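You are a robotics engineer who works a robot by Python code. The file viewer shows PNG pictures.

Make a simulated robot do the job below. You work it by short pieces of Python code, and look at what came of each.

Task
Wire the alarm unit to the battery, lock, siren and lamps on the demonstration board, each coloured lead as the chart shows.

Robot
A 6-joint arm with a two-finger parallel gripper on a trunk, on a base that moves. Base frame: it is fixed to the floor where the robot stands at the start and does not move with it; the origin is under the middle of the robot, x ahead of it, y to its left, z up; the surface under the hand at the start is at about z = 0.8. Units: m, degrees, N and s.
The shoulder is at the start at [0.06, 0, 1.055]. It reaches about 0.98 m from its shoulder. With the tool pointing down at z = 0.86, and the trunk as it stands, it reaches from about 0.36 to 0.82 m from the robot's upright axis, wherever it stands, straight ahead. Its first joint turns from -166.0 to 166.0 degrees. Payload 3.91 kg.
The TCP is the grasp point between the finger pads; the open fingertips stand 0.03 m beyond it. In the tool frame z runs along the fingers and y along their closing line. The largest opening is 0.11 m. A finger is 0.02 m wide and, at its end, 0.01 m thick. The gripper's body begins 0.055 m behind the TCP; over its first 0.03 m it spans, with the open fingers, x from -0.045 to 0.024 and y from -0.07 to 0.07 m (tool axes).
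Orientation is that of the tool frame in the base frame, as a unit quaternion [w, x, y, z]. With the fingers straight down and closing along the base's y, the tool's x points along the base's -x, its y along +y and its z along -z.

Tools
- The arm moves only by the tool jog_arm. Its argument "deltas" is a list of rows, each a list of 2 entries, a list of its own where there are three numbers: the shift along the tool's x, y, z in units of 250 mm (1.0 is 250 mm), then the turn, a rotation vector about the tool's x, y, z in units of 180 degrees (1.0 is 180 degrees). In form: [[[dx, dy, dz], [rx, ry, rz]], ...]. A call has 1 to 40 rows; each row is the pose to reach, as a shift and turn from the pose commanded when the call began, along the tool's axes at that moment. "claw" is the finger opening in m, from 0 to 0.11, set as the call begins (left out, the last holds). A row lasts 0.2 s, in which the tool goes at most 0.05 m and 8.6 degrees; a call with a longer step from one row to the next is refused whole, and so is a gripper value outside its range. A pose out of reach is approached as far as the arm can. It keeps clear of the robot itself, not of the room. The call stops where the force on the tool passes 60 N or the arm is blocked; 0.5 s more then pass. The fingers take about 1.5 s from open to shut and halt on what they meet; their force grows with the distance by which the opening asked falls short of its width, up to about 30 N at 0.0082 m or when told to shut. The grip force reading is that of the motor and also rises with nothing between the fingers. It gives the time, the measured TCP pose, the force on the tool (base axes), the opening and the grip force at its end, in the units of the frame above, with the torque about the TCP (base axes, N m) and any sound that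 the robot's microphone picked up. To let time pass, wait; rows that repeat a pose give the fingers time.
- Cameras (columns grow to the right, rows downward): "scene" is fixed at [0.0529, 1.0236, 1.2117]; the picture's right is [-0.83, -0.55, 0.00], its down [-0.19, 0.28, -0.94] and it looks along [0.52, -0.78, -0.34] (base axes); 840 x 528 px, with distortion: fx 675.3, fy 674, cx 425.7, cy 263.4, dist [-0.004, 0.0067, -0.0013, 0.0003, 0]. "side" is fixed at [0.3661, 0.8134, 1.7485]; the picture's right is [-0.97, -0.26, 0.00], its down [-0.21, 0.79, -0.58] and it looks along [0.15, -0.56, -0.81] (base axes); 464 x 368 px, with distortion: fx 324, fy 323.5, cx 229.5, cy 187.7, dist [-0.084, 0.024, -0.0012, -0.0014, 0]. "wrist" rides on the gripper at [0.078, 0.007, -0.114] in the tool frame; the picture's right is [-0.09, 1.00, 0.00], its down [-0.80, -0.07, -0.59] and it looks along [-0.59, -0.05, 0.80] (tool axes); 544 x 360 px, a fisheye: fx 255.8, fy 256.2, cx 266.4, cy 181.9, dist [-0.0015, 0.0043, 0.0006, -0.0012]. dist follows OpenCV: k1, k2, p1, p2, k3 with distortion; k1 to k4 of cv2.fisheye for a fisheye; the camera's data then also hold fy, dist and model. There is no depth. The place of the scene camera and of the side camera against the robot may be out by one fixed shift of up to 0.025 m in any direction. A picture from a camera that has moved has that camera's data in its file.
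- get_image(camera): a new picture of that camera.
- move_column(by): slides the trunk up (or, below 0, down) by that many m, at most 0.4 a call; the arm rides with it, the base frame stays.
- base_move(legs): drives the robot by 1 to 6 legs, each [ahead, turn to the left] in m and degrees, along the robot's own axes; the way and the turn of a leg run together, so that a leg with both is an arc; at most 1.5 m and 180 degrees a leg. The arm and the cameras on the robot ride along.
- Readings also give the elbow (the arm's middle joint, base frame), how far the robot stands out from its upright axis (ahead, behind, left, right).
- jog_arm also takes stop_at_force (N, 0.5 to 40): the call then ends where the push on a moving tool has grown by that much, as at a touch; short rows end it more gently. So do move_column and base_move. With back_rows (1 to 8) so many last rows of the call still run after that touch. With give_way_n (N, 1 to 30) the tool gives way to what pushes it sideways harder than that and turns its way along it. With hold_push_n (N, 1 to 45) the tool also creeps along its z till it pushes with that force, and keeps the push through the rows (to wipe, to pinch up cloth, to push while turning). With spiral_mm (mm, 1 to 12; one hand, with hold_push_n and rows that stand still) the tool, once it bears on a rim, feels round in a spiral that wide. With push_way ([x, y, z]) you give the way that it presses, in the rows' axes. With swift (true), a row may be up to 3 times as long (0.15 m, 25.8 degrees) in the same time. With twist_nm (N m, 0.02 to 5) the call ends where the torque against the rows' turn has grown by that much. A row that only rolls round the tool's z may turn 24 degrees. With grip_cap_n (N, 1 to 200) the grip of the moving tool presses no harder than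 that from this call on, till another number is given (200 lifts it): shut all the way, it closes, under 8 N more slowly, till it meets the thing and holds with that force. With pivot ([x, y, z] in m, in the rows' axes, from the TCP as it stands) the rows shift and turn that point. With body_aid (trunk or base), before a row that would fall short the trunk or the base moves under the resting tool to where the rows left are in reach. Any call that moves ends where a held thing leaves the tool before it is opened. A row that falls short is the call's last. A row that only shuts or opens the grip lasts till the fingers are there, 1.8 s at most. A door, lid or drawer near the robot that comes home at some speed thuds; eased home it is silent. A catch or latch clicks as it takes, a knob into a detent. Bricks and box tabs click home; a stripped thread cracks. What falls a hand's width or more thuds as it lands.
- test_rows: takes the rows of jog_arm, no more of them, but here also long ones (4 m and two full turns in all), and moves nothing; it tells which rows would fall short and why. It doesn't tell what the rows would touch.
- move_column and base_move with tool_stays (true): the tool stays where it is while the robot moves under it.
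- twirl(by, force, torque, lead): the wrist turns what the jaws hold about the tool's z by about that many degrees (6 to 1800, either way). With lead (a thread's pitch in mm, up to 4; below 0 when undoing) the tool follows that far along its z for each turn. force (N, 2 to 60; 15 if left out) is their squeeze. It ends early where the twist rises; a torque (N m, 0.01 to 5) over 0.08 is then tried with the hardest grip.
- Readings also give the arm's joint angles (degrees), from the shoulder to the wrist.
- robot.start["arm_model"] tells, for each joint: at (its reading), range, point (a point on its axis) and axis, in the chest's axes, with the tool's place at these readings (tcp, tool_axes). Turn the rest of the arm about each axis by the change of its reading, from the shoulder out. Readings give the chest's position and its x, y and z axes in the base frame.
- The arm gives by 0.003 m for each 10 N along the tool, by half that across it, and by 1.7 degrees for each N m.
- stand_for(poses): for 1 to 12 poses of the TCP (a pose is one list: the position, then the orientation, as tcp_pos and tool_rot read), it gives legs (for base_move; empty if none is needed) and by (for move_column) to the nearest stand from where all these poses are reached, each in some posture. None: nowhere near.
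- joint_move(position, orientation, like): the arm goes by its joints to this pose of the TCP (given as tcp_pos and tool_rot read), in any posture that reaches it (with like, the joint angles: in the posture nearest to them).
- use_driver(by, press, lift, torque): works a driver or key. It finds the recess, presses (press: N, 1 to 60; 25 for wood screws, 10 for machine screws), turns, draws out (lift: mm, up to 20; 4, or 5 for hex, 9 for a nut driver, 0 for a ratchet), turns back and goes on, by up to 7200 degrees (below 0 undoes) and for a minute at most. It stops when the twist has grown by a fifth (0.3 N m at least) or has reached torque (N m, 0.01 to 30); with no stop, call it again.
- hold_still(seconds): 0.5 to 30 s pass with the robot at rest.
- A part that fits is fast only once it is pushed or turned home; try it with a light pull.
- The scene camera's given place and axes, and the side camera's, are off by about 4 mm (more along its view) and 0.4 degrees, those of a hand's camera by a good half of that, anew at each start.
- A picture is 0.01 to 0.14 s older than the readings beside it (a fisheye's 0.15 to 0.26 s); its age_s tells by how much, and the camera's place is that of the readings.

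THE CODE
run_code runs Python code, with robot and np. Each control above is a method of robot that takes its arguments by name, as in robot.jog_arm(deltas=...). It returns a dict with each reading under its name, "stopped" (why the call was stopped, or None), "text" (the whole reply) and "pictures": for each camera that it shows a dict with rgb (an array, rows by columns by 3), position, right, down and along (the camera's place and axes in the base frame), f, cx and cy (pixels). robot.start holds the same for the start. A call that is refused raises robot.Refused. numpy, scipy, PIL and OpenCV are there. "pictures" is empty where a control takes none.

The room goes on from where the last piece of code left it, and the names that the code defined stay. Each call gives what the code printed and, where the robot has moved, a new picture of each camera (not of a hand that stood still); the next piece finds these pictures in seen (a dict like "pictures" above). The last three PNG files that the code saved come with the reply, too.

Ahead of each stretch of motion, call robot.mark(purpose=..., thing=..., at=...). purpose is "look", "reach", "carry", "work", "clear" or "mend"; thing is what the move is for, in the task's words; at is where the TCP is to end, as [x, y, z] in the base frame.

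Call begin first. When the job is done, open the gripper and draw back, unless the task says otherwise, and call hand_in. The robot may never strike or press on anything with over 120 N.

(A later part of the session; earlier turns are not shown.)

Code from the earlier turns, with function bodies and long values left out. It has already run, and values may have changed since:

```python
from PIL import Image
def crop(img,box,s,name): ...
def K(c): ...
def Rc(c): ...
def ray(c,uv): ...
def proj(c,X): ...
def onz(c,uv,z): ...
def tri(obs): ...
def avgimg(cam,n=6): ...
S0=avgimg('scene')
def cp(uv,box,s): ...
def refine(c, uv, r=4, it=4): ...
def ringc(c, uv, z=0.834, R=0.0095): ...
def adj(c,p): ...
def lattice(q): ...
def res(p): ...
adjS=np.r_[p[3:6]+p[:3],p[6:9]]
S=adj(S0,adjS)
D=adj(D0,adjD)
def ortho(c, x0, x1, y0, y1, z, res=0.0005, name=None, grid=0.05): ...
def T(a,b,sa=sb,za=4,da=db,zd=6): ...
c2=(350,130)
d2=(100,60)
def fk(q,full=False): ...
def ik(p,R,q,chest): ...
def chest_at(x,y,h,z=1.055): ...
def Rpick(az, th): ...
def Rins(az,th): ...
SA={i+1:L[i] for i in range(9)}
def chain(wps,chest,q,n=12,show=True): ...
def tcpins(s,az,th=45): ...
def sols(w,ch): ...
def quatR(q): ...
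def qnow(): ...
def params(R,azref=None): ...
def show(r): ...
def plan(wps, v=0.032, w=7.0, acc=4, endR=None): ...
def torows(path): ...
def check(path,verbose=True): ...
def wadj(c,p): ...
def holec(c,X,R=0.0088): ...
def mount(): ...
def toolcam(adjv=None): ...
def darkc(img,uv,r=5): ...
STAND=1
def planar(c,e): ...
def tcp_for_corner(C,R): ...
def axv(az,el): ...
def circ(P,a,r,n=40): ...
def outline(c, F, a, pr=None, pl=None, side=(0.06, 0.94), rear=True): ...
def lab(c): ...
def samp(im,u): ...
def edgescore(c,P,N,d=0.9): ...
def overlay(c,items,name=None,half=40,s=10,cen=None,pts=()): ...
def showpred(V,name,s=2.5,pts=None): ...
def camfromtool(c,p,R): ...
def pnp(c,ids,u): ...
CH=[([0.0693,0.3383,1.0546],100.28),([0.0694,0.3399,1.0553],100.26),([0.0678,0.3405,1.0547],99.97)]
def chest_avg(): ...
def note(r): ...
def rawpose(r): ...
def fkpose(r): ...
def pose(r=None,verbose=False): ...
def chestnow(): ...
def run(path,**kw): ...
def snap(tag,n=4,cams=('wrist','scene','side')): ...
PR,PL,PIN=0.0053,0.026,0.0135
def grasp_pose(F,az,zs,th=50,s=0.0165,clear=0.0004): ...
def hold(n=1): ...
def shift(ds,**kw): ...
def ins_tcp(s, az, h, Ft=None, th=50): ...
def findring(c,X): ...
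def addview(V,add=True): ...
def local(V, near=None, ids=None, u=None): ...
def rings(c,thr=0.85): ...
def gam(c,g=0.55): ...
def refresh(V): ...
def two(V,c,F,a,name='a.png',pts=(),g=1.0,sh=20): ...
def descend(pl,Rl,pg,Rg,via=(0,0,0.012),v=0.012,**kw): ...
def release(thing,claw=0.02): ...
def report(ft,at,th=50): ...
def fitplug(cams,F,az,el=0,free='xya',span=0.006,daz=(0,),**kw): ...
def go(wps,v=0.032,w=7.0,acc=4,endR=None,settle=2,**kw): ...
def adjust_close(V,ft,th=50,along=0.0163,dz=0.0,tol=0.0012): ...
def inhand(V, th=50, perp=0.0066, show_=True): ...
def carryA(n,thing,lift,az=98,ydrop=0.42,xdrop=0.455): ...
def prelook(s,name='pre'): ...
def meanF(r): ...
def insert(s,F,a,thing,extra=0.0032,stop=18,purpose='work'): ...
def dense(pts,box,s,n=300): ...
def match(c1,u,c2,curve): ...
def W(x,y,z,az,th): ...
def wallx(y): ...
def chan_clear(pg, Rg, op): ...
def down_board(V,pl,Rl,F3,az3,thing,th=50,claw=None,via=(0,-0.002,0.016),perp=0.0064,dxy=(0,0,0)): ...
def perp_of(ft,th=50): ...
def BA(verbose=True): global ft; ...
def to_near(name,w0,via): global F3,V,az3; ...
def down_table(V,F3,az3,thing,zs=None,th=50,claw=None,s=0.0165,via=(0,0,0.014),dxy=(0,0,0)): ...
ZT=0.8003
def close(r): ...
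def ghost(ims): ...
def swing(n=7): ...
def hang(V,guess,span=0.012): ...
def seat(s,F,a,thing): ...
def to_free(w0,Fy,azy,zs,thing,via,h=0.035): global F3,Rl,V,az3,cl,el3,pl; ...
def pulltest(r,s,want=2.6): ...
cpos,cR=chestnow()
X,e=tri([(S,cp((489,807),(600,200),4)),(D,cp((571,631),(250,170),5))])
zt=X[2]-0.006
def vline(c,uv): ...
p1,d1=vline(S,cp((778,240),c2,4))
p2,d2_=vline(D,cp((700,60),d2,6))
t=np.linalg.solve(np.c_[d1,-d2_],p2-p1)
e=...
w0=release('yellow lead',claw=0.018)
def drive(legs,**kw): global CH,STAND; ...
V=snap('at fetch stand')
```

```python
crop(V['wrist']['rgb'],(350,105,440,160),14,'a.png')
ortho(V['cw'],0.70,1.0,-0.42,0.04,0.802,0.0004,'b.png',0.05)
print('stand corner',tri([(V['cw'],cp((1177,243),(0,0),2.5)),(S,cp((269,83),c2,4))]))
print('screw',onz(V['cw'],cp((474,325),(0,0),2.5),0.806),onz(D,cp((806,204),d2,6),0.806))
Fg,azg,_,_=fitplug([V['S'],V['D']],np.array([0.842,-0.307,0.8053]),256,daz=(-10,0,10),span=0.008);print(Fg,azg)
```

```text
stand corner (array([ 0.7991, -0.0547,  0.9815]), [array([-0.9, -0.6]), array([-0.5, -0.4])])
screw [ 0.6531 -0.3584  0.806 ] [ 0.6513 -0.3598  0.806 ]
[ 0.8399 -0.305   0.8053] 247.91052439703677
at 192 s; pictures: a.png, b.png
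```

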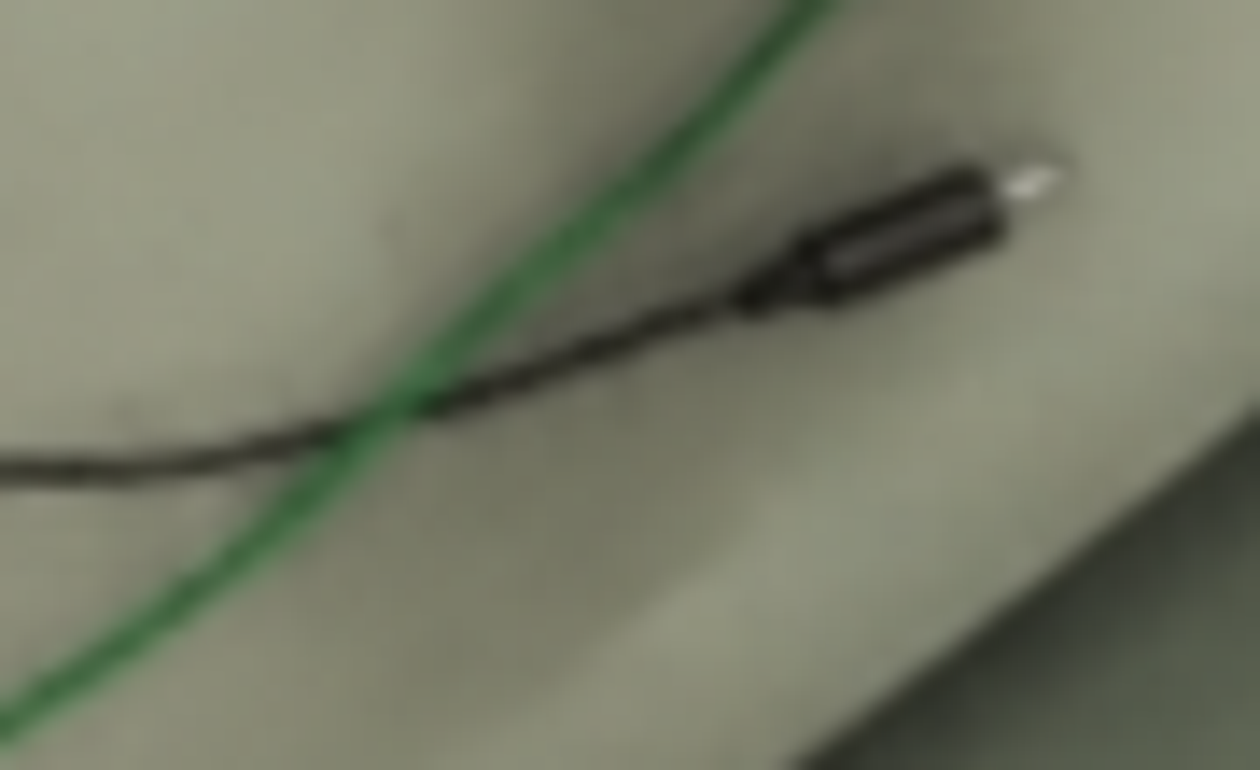

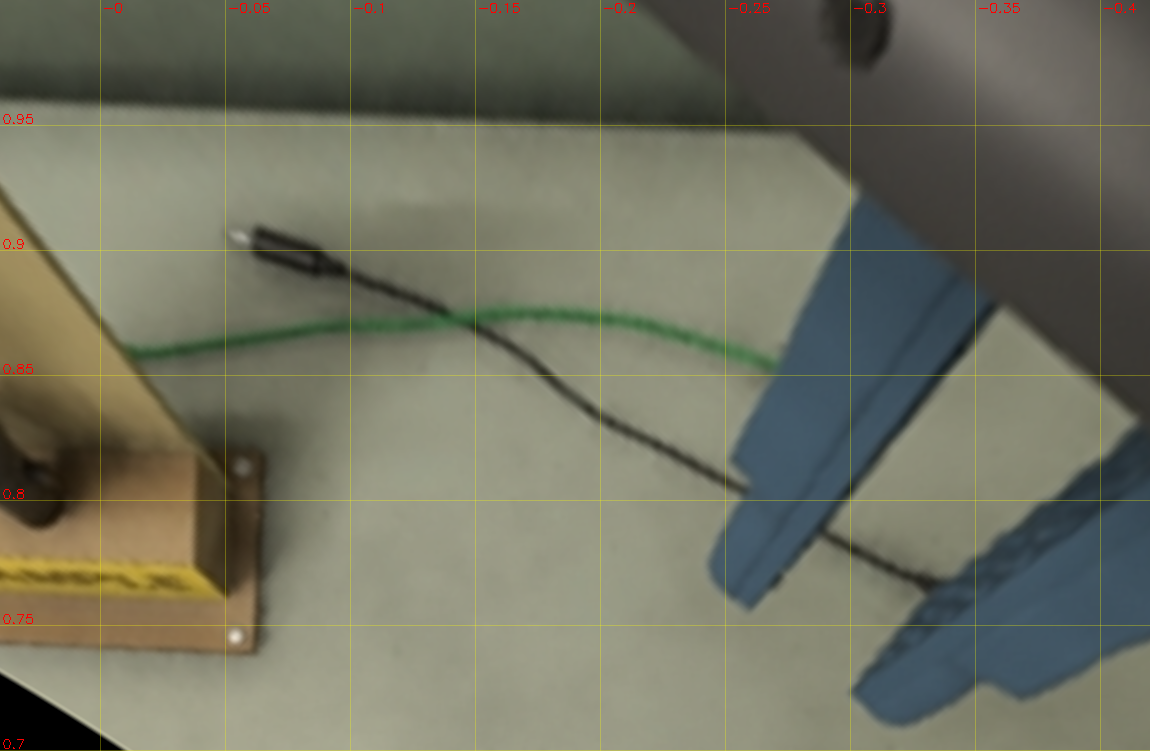

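```python
import inspect
names=[k for k,v in globals().items() if callable(v) and getattr(v,'__module__',None) in (None,'__main__',__name__) and not k.startswith('_')]
print(names)
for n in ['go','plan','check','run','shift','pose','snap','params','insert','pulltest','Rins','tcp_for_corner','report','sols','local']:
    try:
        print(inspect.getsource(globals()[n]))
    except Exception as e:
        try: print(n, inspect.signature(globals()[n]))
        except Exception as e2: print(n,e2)
V=snap('fetch0')
Image.fromarray(V['wrist']['rgb']).resize((1088,720),Image.BICUBIC).save('a.png')
Image.fromarray(V['scene']['rgb']).resize((1680,1056),Image.BICUBIC).save('b.png')
Image.fromarray(V['side']['rgb']).resize((1392,1104),Image.BICUBIC).save('c.png')
```

```text
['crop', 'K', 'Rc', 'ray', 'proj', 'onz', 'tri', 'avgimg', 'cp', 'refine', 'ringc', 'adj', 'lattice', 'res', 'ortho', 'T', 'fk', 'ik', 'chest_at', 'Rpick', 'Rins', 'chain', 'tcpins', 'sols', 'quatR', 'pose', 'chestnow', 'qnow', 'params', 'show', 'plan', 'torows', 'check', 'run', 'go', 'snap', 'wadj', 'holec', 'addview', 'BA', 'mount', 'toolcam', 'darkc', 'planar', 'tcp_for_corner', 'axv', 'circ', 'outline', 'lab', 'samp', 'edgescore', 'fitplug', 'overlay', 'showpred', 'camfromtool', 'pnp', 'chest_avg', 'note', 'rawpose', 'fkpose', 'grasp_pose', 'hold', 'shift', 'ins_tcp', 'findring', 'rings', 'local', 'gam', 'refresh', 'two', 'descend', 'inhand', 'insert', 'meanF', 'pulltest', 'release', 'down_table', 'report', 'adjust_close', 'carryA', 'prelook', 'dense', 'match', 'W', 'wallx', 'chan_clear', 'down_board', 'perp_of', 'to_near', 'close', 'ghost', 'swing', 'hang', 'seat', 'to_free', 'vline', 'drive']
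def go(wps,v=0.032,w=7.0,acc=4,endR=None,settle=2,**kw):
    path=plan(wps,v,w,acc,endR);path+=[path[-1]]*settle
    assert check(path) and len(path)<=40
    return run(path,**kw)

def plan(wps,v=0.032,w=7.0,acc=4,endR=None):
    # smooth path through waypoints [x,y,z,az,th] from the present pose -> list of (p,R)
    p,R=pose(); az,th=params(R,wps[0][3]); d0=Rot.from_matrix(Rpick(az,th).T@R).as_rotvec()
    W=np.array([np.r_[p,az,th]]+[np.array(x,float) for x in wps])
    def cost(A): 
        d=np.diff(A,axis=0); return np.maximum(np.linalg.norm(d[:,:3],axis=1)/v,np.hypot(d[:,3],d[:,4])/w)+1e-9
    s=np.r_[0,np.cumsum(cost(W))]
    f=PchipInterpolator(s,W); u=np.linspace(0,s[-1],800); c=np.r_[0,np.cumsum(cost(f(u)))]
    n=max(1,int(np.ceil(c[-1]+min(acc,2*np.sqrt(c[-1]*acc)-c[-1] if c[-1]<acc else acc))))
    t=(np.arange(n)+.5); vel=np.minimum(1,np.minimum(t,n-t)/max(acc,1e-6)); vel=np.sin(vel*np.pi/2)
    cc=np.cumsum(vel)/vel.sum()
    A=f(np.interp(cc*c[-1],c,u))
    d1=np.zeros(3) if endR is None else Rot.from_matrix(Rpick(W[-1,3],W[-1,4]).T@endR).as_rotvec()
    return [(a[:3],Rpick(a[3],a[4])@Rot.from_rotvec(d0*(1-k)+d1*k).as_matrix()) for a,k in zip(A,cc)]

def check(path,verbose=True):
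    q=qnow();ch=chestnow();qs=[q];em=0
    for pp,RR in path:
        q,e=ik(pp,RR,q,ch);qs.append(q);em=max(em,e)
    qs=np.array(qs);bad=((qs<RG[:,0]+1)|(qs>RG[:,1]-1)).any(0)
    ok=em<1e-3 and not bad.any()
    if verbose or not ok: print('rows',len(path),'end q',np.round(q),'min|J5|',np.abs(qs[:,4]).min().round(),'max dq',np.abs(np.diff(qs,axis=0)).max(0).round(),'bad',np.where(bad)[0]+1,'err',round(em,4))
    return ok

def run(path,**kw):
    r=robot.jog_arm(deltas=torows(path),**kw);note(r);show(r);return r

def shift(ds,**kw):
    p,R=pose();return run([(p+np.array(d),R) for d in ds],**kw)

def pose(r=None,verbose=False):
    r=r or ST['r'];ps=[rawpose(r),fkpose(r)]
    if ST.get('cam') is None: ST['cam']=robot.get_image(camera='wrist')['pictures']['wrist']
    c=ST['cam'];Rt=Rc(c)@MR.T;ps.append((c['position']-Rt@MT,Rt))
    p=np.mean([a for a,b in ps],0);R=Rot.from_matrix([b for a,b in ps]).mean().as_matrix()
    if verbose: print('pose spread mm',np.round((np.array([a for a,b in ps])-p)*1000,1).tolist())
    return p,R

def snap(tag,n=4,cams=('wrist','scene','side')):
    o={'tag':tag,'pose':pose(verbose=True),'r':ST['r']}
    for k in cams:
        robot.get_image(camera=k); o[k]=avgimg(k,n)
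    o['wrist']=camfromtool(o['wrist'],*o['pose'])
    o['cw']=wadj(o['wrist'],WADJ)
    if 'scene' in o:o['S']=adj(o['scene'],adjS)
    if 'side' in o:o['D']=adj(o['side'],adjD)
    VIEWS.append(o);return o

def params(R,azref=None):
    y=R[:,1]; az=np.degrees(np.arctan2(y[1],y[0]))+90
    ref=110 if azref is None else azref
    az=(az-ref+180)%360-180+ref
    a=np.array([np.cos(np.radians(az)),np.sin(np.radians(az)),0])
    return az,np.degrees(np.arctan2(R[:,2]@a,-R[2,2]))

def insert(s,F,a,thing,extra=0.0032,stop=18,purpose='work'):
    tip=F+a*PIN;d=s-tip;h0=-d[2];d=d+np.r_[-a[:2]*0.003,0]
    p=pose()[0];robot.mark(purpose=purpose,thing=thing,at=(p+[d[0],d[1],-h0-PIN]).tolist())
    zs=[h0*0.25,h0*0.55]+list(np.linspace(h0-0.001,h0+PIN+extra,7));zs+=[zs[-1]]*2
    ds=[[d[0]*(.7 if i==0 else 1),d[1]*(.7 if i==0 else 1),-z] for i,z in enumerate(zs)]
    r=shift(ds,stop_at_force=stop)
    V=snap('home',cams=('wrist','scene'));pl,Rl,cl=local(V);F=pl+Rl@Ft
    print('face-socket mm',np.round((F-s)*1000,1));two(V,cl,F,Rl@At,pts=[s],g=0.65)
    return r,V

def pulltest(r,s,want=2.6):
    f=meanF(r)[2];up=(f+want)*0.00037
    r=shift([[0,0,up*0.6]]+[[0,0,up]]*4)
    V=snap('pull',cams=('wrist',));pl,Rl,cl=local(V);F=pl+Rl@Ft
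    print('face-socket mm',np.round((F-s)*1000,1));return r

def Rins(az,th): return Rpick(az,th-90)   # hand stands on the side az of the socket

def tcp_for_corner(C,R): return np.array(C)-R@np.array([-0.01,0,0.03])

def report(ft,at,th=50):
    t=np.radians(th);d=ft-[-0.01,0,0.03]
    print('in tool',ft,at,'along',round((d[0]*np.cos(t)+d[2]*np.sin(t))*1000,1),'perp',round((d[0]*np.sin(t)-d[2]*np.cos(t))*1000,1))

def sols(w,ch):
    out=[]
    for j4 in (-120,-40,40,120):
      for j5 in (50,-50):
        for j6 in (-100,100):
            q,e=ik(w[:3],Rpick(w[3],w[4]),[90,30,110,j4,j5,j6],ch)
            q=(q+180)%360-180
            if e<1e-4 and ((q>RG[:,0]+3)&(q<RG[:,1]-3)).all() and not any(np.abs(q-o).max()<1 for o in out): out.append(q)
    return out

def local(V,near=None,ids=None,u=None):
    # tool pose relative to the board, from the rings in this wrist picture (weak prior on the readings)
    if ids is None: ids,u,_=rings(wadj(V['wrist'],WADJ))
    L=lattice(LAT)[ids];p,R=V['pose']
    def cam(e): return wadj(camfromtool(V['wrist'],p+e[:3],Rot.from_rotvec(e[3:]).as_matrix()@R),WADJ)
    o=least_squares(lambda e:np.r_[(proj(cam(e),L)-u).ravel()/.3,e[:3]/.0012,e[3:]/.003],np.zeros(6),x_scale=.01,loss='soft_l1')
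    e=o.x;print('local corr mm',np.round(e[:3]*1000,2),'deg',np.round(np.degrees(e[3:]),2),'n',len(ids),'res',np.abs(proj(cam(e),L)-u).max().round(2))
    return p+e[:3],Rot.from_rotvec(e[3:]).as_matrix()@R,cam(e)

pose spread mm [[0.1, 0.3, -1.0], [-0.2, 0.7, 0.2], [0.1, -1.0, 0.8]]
at 192 s; pictures: a.png, b.png, c.png
```

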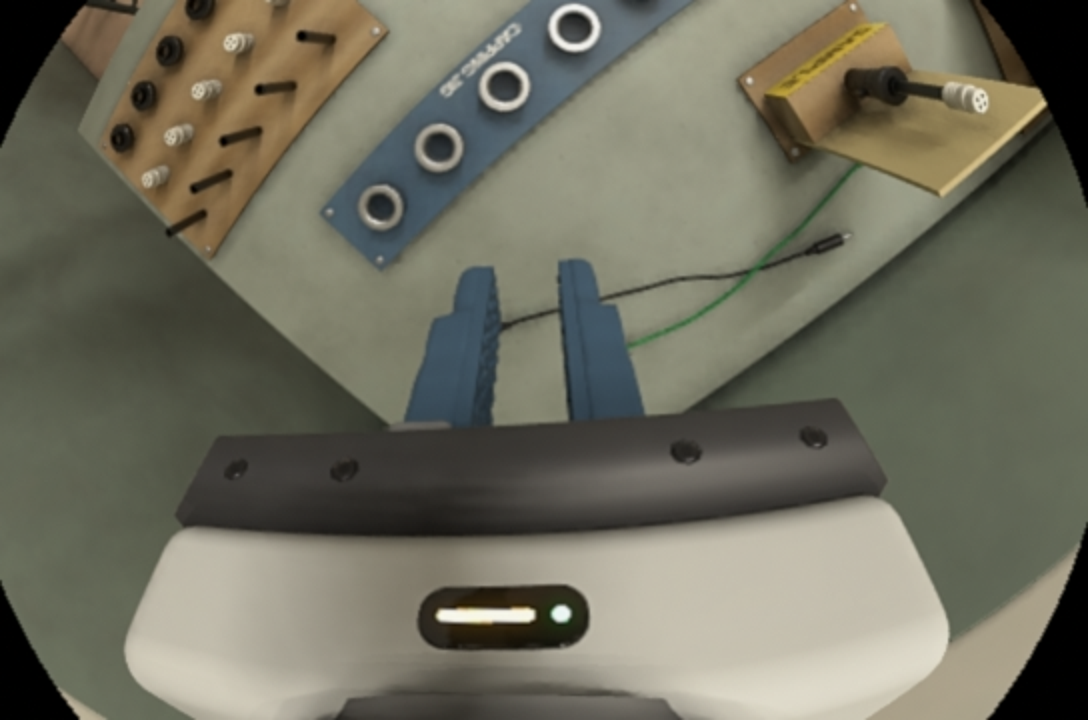

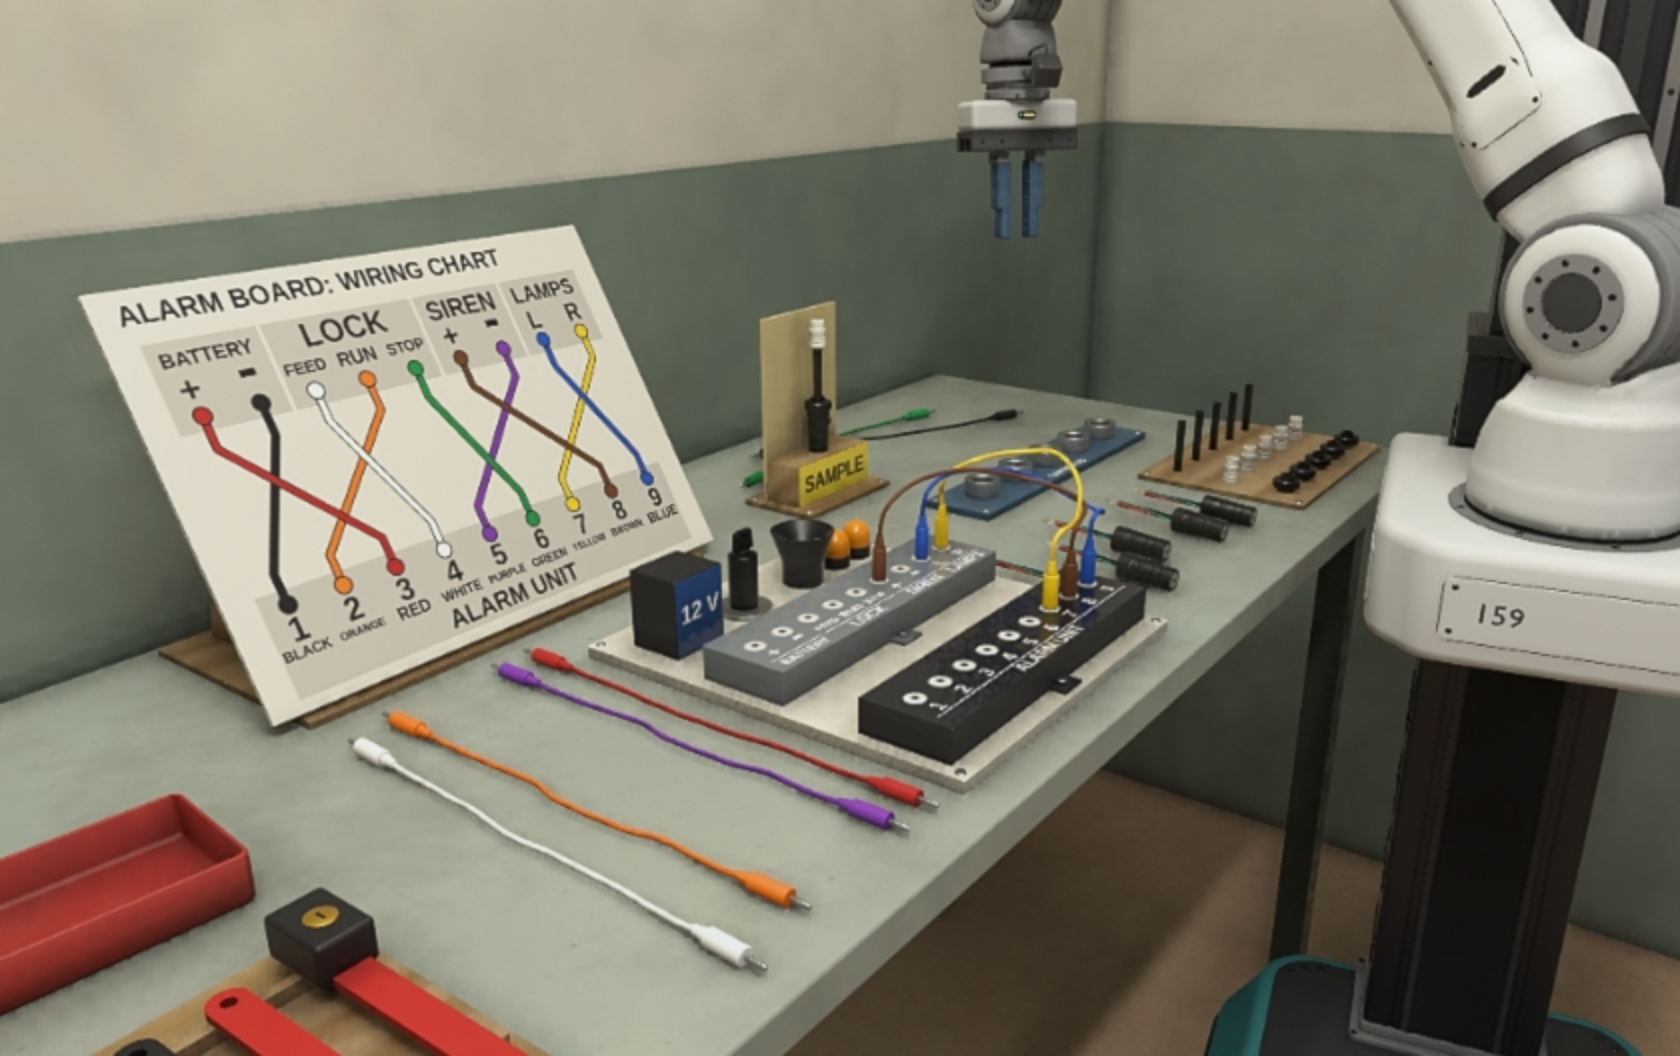

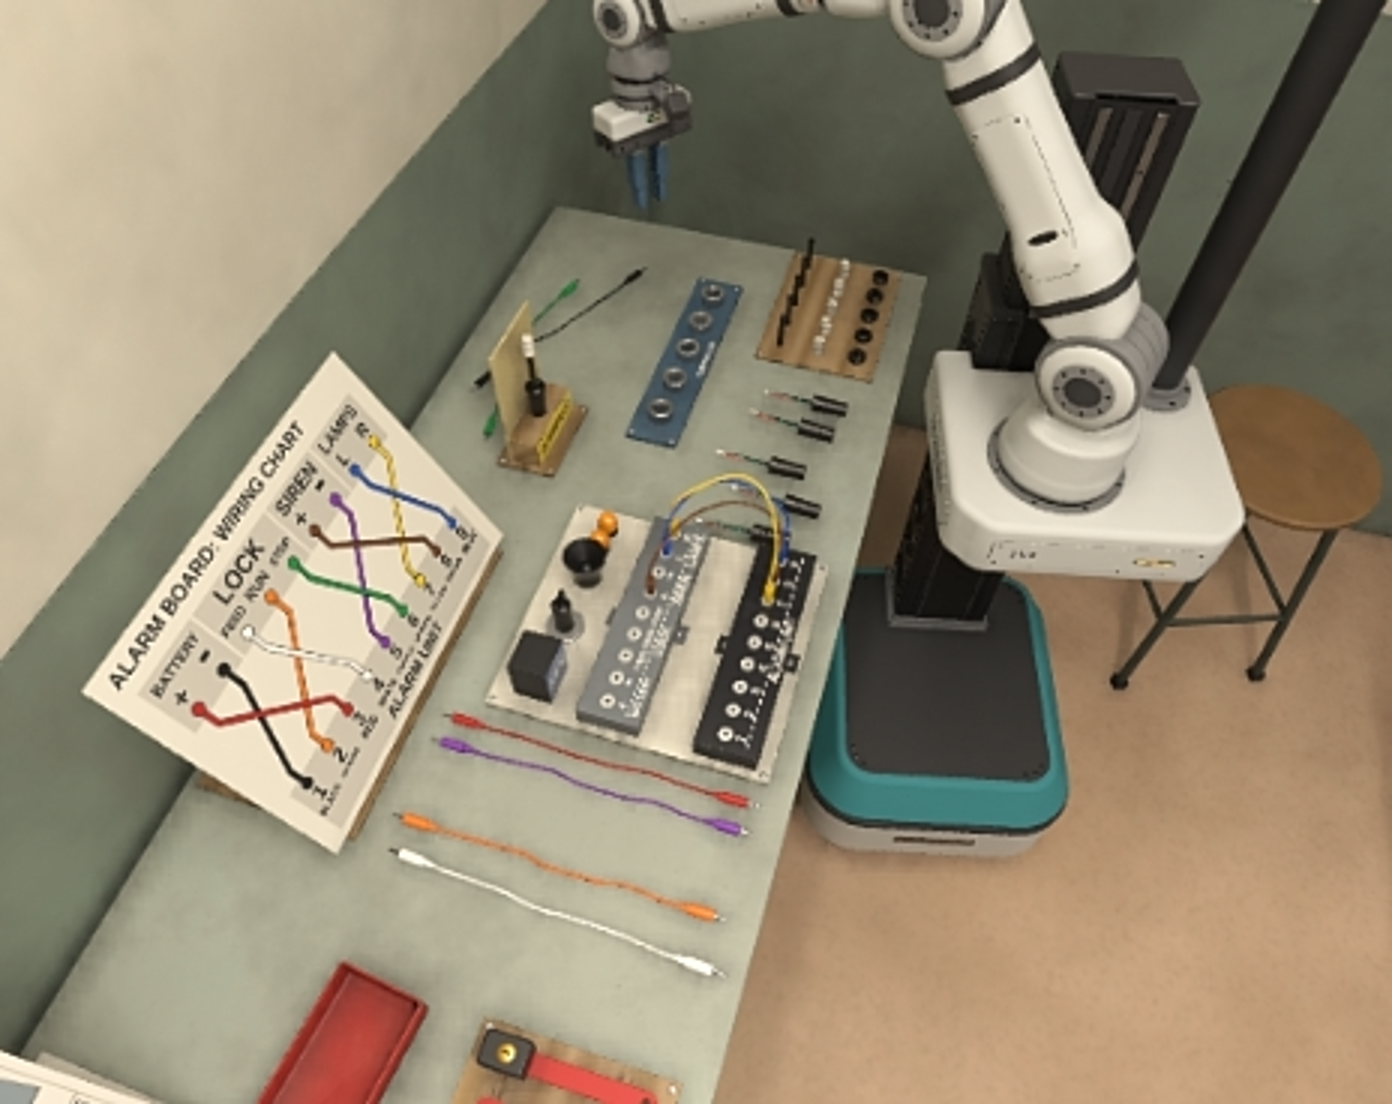

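```python
print(Fg)
print(robot.start['arm_model'])
for az in (246,250,254):
  for th in (40,45,50):
    pg,Rg=grasp_pose(Fg,az,ZT,th=th)
    s=sols(np.r_[pg,az,th],chestnow())
    print(az,th,pg,[np.round(q) for q in s])
print(qnow())
Image.fromarray(np.hstack([overlay(V['S'],[(Fg,axv(250,0))],s=12,half=30),overlay(V['D'],[(Fg,axv(250,0))],s=18,half=20)])).save('a.png')
```

```text
[ 0.8399 -0.305   0.8053]
{'at': [26.48, 9.58, 0.0, 111.88, 0.0, 58.54, -26.48], 'range': [[-164.0, 164.0], [-84.0, 118.0], [0.0, 0.0], [2.0, 147.0], [-164.0, 164.0], [-115.0, 115.0], [-172.0, 172.0]], 'point': [[0.0599, 0.0, -0.1598], [0.0599, 0.0, 0.0002], [0.0778, -0.0089, 0.1185], [0.1528, -0.0463, 0.3883], [0.2609, -0.1001, 0.3588], [0.453, -0.1958, 0.2275], [0.453, -0.1958, 0.1575]], 'axis': [[0.0001, 0.0, -1.0], [0.4459, 0.8951, 0.0], [0.0, 0.0, 0.0], [0.4459, 0.8951, 0.0], [0.7635, -0.3803, -0.5219], [0.4459, 0.8951, 0.0], [0.0001, -0.0001, -1.0]], 'slides': [False, False, False, False, False, False, False], 'tcp': [0.453, -0.1958, 0.0225], 'tool_axes': [[-1.0, -0.0001, -0.0001], [-0.0001, 1.0, -0.0001], [0.0001, -0.0001, -1.0]]}
246 40 [ 0.8513 -0.2793  0.8301] []
246 45 [ 0.8524 -0.277   0.829 ] []
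246 50 [ 0.8534 -0.2748  0.8276] []
250 40 [ 0.8495 -0.2786  0.8301] [array([109.,  84.,  24., -39.,  84., -70.]), array([109.,  84.,  24., 141., -84., 110.])]
250 45 [ 0.8504 -0.2762  0.829 ] [array([108.,  90.,  14., -44.,  89., -72.]), array([108.,  92.,   9., 136., -91., 106.]), array([108.,  89.,  14., 136., -89., 108.])]
250 50 [ 0.8512 -0.2739  0.8276] []
254 40 [ 0.8477 -0.2779  0.8301] [array([109.,  79.,  34., -41.,  77., -69.]), array([109.,  79.,  34., 139., -77., 111.])]
254 45 [ 0.8484 -0.2755  0.829 ] [array([108.,  81.,  32., -45.,  80., -68.]), array([108.,  81.,  32., 135., -80., 112.])]
254 50 [ 0.849  -0.2732  0.8276] [array([107.,  84.,  28., -49.,  83., -67.]), array([107.,  84.,  28., 131., -83., 113.])]
[119.5  32.2  80.7   1.8  71.9  20.1]
at 192 s; pictures: a.png
```

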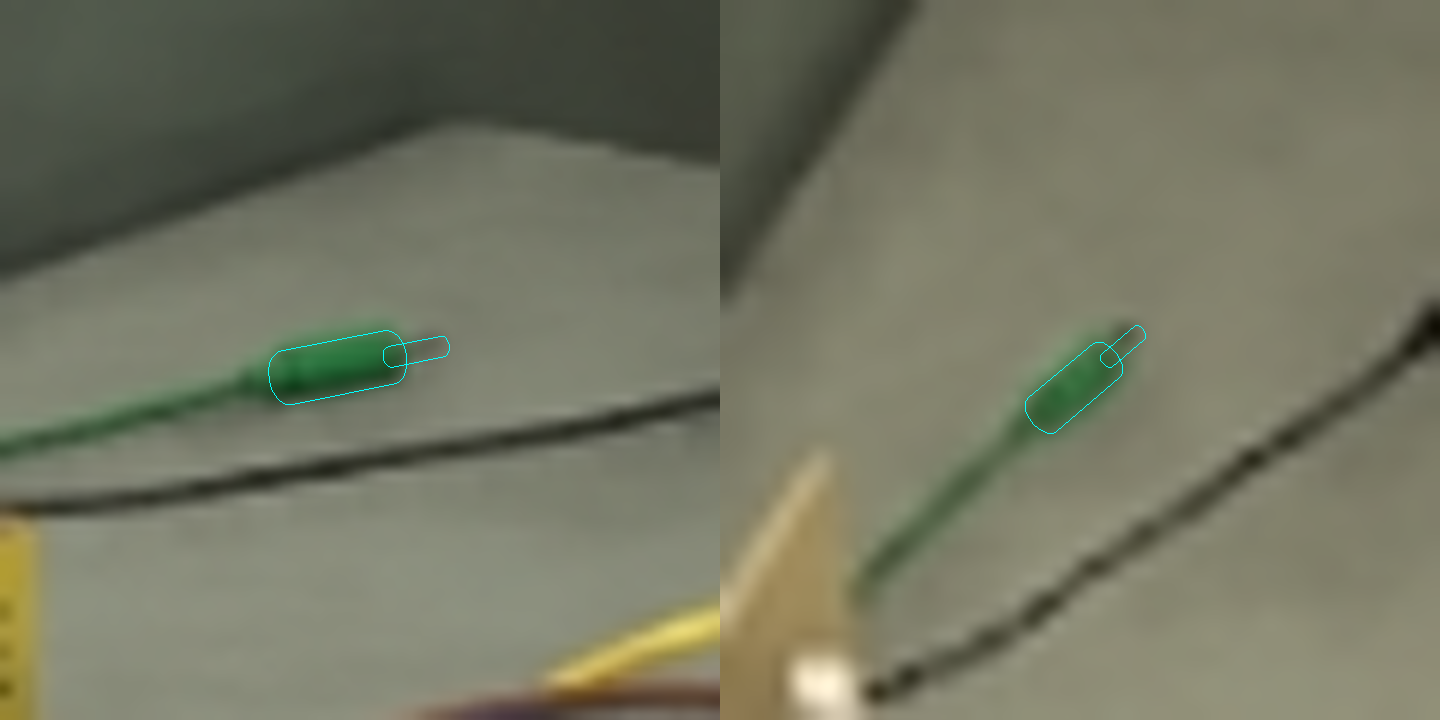

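```python
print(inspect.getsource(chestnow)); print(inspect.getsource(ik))
def links(q,ch):
    p,R,pts,axs=fk(q,True); cp_,cR=ch if isinstance(ch,tuple) else (None,None)
    return (cR@pts.T).T+cp_,(cR@axs.T).T
print(type(chestnow()),chestnow())
```

```text
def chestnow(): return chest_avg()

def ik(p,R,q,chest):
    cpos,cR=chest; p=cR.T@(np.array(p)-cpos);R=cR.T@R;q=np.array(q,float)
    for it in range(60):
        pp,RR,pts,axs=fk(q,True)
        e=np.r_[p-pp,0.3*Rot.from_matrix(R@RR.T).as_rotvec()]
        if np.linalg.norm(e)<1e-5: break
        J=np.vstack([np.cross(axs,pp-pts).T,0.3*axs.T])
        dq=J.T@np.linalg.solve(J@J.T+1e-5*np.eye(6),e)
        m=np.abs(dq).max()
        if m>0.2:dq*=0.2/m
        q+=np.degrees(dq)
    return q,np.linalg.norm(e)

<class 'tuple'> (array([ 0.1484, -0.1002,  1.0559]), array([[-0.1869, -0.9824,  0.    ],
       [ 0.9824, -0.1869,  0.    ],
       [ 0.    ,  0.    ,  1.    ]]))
at 192 s; pictures: none, as the robot has not moved
```

```python
def wristway(path,step=3):
    q=qnow();ch=chestnow()
    for i,(p,R) in enumerate(path):
        q,e=ik(p,R,q,ch);pts,axs=links(q,ch)
        w=pts[4];a=axs[4]
        ext=lambda d:abs(a@d)*0.055+np.sqrt(max(0,1-(a@d)**2))*0.045
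        body=[p+R@np.array([x,y,z]) for x in(-0.045,0.03) for y in(-0.06,0.06) for z in(-0.055,-0.11)]+[p+R@np.array([0.1,0,-0.114])]
        if i%step==0 or i==len(path)-1: print(i,'tcp',np.round(p,3),'wrist',np.round(w,3),'maxx',round(w[0]+ext(np.array([1.,0,0])),3),'body maxx',round(max(b[0] for b in body),3),'elbow',np.round(pts[2],2),'q',np.round(q))
azg=256
pg,Rg=grasp_pose(Fg,azg,ZT,th=45)
wps=[[0.775,-0.265,1.0,200,16],[0.835,-0.275,0.915,246,36],np.r_[pg-axv(azg,0)*0.008+[0,0,0.036],azg,45]]
path=plan(wps);print(check(path));wristway(path)
```

```text
rows 22 end q [107.  75.  38. -46.  79. -68.] min|J5| 72.0 max dq [1. 3. 4. 4. 3. 6.] bad [] err 0.0
True
0 tcp [ 0.694 -0.225  1.06 ] wrist [ 0.708 -0.236  1.264] maxx 0.769 body maxx 0.774 elbow [ 0.37 -0.12  1.37] q [120.  33.  80.   2.  72.  19.]
3 tcp [ 0.716 -0.238  1.048] wrist [ 0.738 -0.248  1.252] maxx 0.798 body maxx 0.792 elbow [ 0.4  -0.13  1.35] q [120.  38.  73.   0.  76.   4.]
6 tcp [ 0.743 -0.253  1.029] wrist [ 0.779 -0.255  1.231] maxx 0.838 body maxx 0.81 elbow [ 0.43 -0.14  1.31] q [119.  46.  62.  -3.  82. -14.]
9 tcp [ 0.769 -0.263  1.006] wrist [ 0.819 -0.249  1.205] maxx 0.877 body maxx 0.853 elbow [ 0.47 -0.14  1.26] q [118.  54.  51.  -8.  88. -31.]
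12 tcp [ 0.793 -0.269  0.981] wrist [ 0.852 -0.229  1.173] maxx 0.907 body maxx 0.894 elbow [ 0.49 -0.14  1.21] q [115.  62.  40. -15.  92. -47.]
15 tcp [ 0.816 -0.274  0.95 ] wrist [ 0.876 -0.198  1.131] maxx 0.926 body maxx 0.92 elbow [ 0.51 -0.12  1.17] q [113.  68.  34. -25.  91. -61.]
18 tcp [ 0.839 -0.274  0.905] wrist [ 0.885 -0.157  1.067] maxx 0.933 body maxx 0.932 elbow [ 0.52 -0.1   1.14] q [110.  72.  36. -37.  84. -69.]
21 tcp [ 0.849 -0.267  0.865] wrist [ 0.884 -0.127  1.01 ] maxx 0.939 body maxx 0.934 elbow [ 0.53 -0.09  1.12] q [107.  75.  38. -46.  79. -68.]
at 192 s; pictures: none, as the robot has not moved
```

```python
azg=260
pg,Rg=grasp_pose(Fg,azg,ZT,th=45)
wps=[[0.765,-0.268,1.0,205,15],[0.824,-0.279,0.915,252,36],np.r_[pg-axv(azg,0)*0.008+[0,0,0.036],azg,45]]
path=plan(wps);print(check(path));wristway(path)
robot.mark(purpose='reach',thing='green lead',at=pg.tolist())
r=go(wps,claw=0.022)
V=snap('pre green')
F3,az3,_,sc=fitplug([V['cw']],np.array(Fg),252,span=0.012,daz=(-6,0,6));print(F3,az3,sc)
two(V,V['cw'],F3,axv(az3,0))
Image.fromarray(V['wrist']['rgb']).resize((1088,720),Image.BICUBIC).save('b.png')
crop(V['side']['rgb'],(110,30,270,180),6,'c.png')
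```

```text
rows 23 end q [107.  72.  45. -47.  74. -68.] min|J5| 72.0 max dq [1. 3. 3. 5. 2. 6.] bad [] err 0.0
True
0 tcp [ 0.693 -0.225  1.06 ] wrist [ 0.708 -0.236  1.264] maxx 0.768 body maxx 0.773 elbow [ 0.37 -0.12  1.37] q [120.  33.  80.   2.  72.  19.]
3 tcp [ 0.71  -0.238  1.05 ] wrist [ 0.73  -0.246  1.254] maxx 0.79 body maxx 0.785 elbow [ 0.39 -0.13  1.35] q [120.  37.  75.   0.  74.   4.]
6 tcp [ 0.731 -0.253  1.033] wrist [ 0.763 -0.255  1.236] maxx 0.822 body maxx 0.796 elbow [ 0.42 -0.14  1.32] q [120.  43.  67.  -2.  79. -14.]
9 tcp [ 0.753 -0.264  1.012] wrist [ 0.797 -0.252  1.212] maxx 0.855 body maxx 0.835 elbow [ 0.45 -0.14  1.29] q [118.  49.  58.  -7.  83. -31.]
12 tcp [ 0.775 -0.271  0.989] wrist [ 0.826 -0.236  1.184] maxx 0.881 body maxx 0.872 elbow [ 0.47 -0.14  1.25] q [117.  55.  51. -13.  85. -47.]
15 tcp [ 0.795 -0.276  0.963] wrist [ 0.847 -0.209  1.149] maxx 0.897 body maxx 0.895 elbow [ 0.49 -0.13  1.22] q [114.  60.  48. -22.  84. -61.]
18 tcp [ 0.818 -0.279  0.925] wrist [ 0.859 -0.172  1.095] maxx 0.907 body maxx 0.91 elbow [ 0.51 -0.11  1.2 ] q [111.  64.  48. -34.  78. -69.]
21 tcp [ 0.844 -0.268  0.87 ] wrist [ 0.871 -0.128  1.017] maxx 0.928 body maxx 0.924 elbow [ 0.53 -0.09  1.15] q [108.  71.  45. -46.  74. -68.]
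22 tcp [ 0.847 -0.267  0.865] wrist [ 0.872 -0.124  1.01 ] maxx 0.929 body maxx 0.925 elbow [ 0.53 -0.09  1.14] q [107.  72.  45. -47.  74. -68.]
rows 25 end q [107.  72.  45. -47.  74. -68.] min|J5| 72.0 max dq [1. 3. 3. 5. 2. 6.] bad [] err 0.0
t 197.3 stop None tcp [ 0.8452 -0.2681  0.8647] az,th [259.8  44.9] F [0.8, 0.1, 0.3] M [-0.03, 0.0, -0.04] open 0.0222 0.0 q [107.3  71.9  45.  -47.2  73.8 -67.9]
   > mean force: [0.36, -0.23, -0.13]
   > joints allow a turn about the tool's z of: [240.0, -100.0]
pose spread mm [[0.3, 0.8, -1.4], [0.4, 0.2, 0.9], [-0.6, -1.0, 0.6]]
[ 0.8401 -0.3051  0.8053] 250.4750878195093 16.390188
at 197 s; pictures: scene, wrist, side, a.png, b.png, c.png
```

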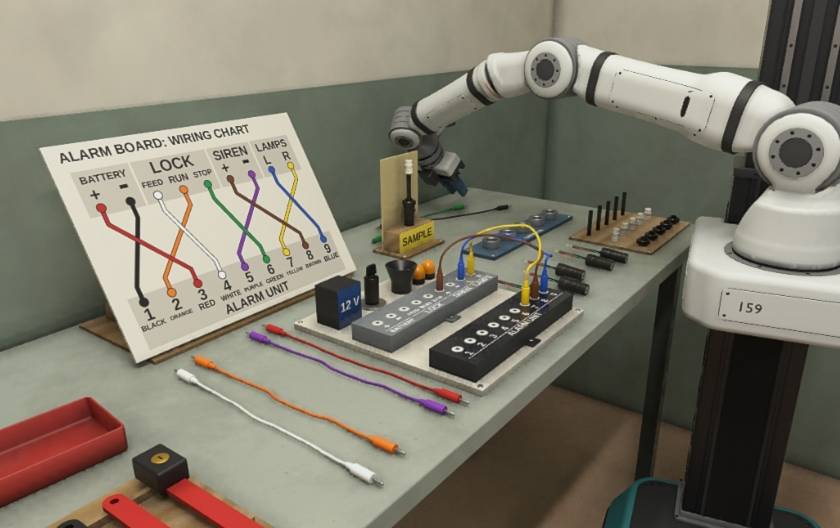

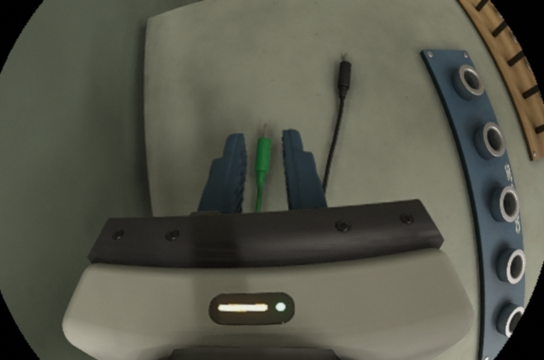

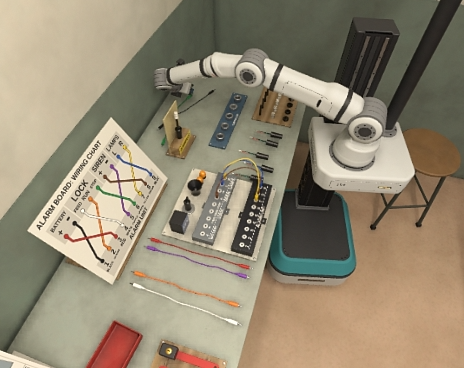

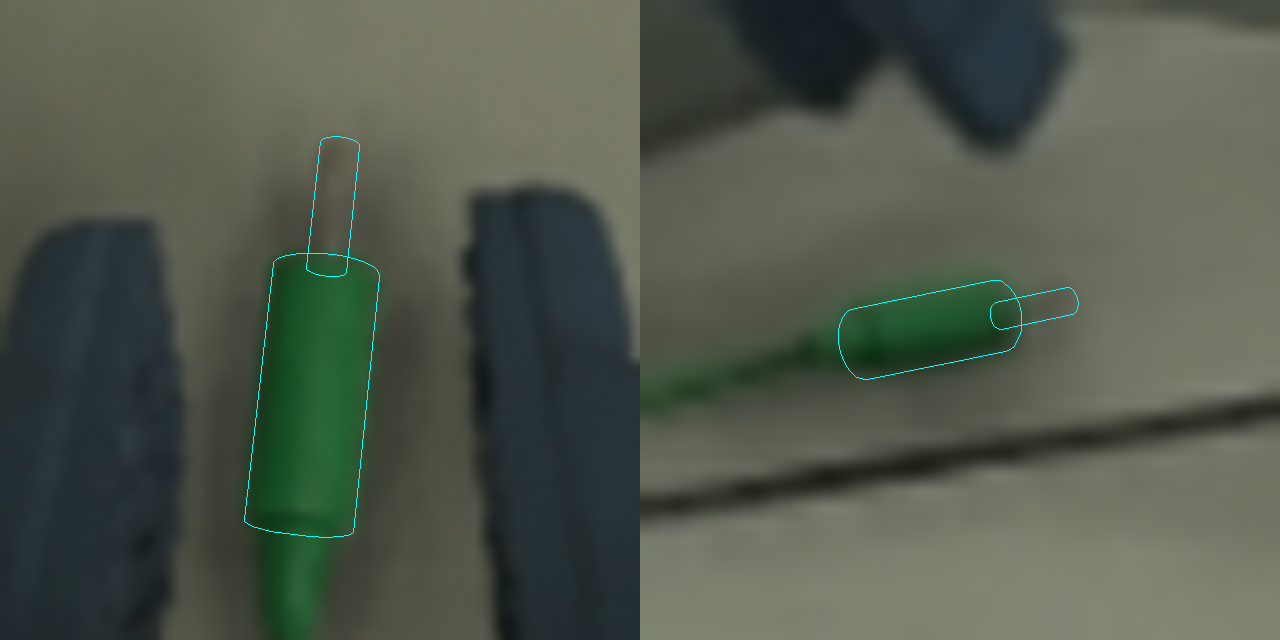

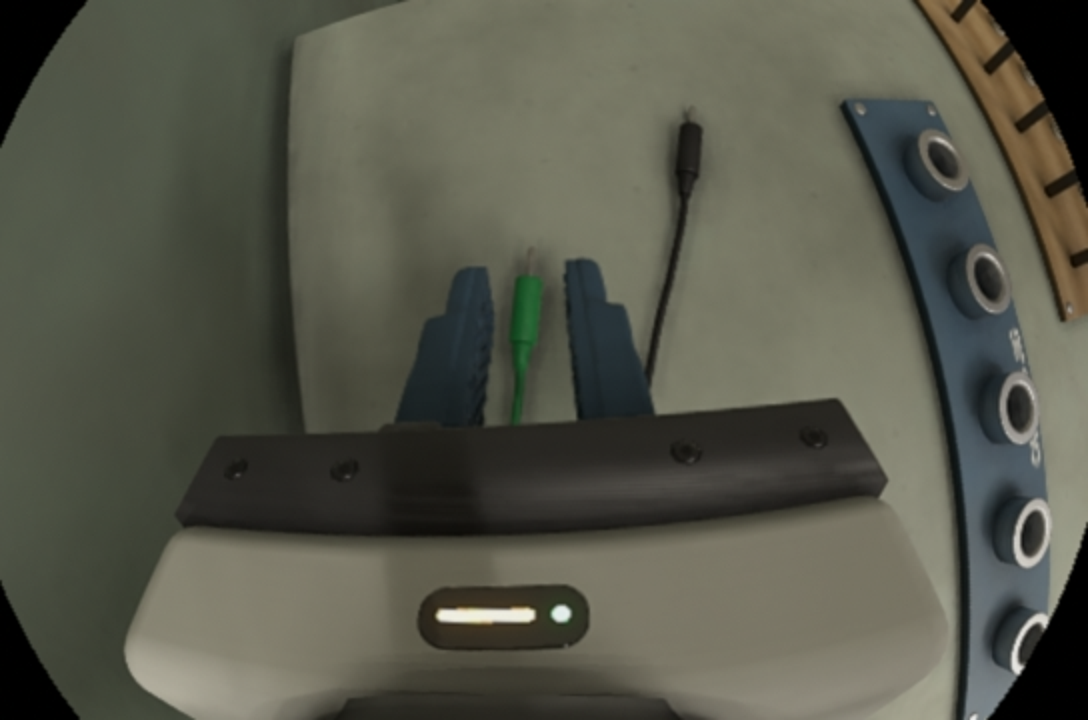

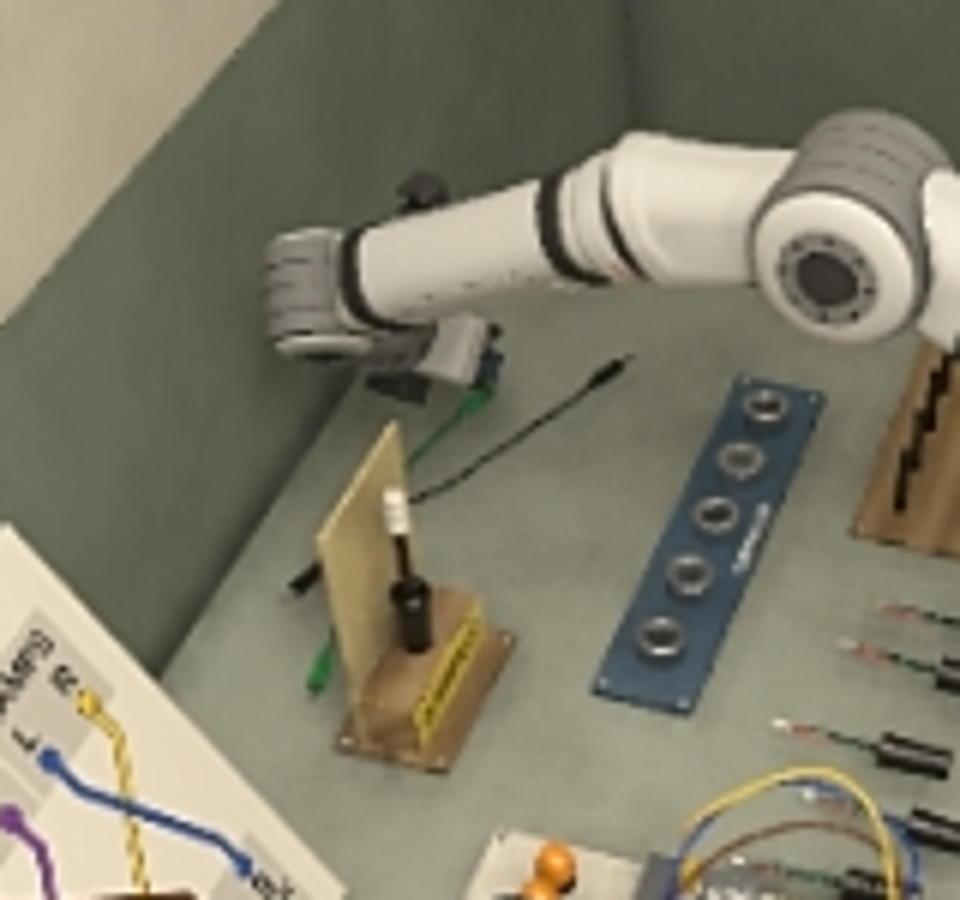

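```python
Fk0=onz(V['cw'],(345,62),0.8053);print(Fk0)
Fk,azk,_,sc=fitplug([V['cw']],Fk0,242,span=0.006,daz=(-6,0,6));print('black',Fk,azk,sc)
two(V,V['cw'],Fk,axv(azk,0),name='b.png')
azg=258
Fv=F3-axv(az3,0)*0.011+axv(azg,0)*0.011
V,ft,at,r=down_table(V,Fv,azg,'green lead',th=45,dxy=(0.0008,0,0))
```

```text
[ 0.751  -0.3608  0.8053]
black [ 0.7519 -0.3586  0.8053] 245.1564460688036 18.33992
t 199.0 stop None tcp [ 0.8496 -0.2753  0.8292] az,th [258.4  44.9] F [0.1, 0.3, 0.4] M [-0.05, -0.02, 0.0] open 0.0222 0.1 q [107.8  77.7  38.5 -46.8  74.8 -67.9]
   > mean force: [0.07, -0.6, -0.29]
   > joints allow a turn about the tool's z of: [240.0, -100.0]
pose spread mm [[0.2, -0.3, -0.5], [0.4, 0.6, 0.5], [-0.6, -0.3, 0.0]]
in tool [0.0048 0.0027 0.0386] [0.702  0.1293 0.7004] along 16.6 perp 4.4
target [ 0.8487 -0.2755  0.8286] got [ 0.8496 -0.2753  0.8292]
at 199 s; pictures: scene, wrist, side, b.png, c.png
```

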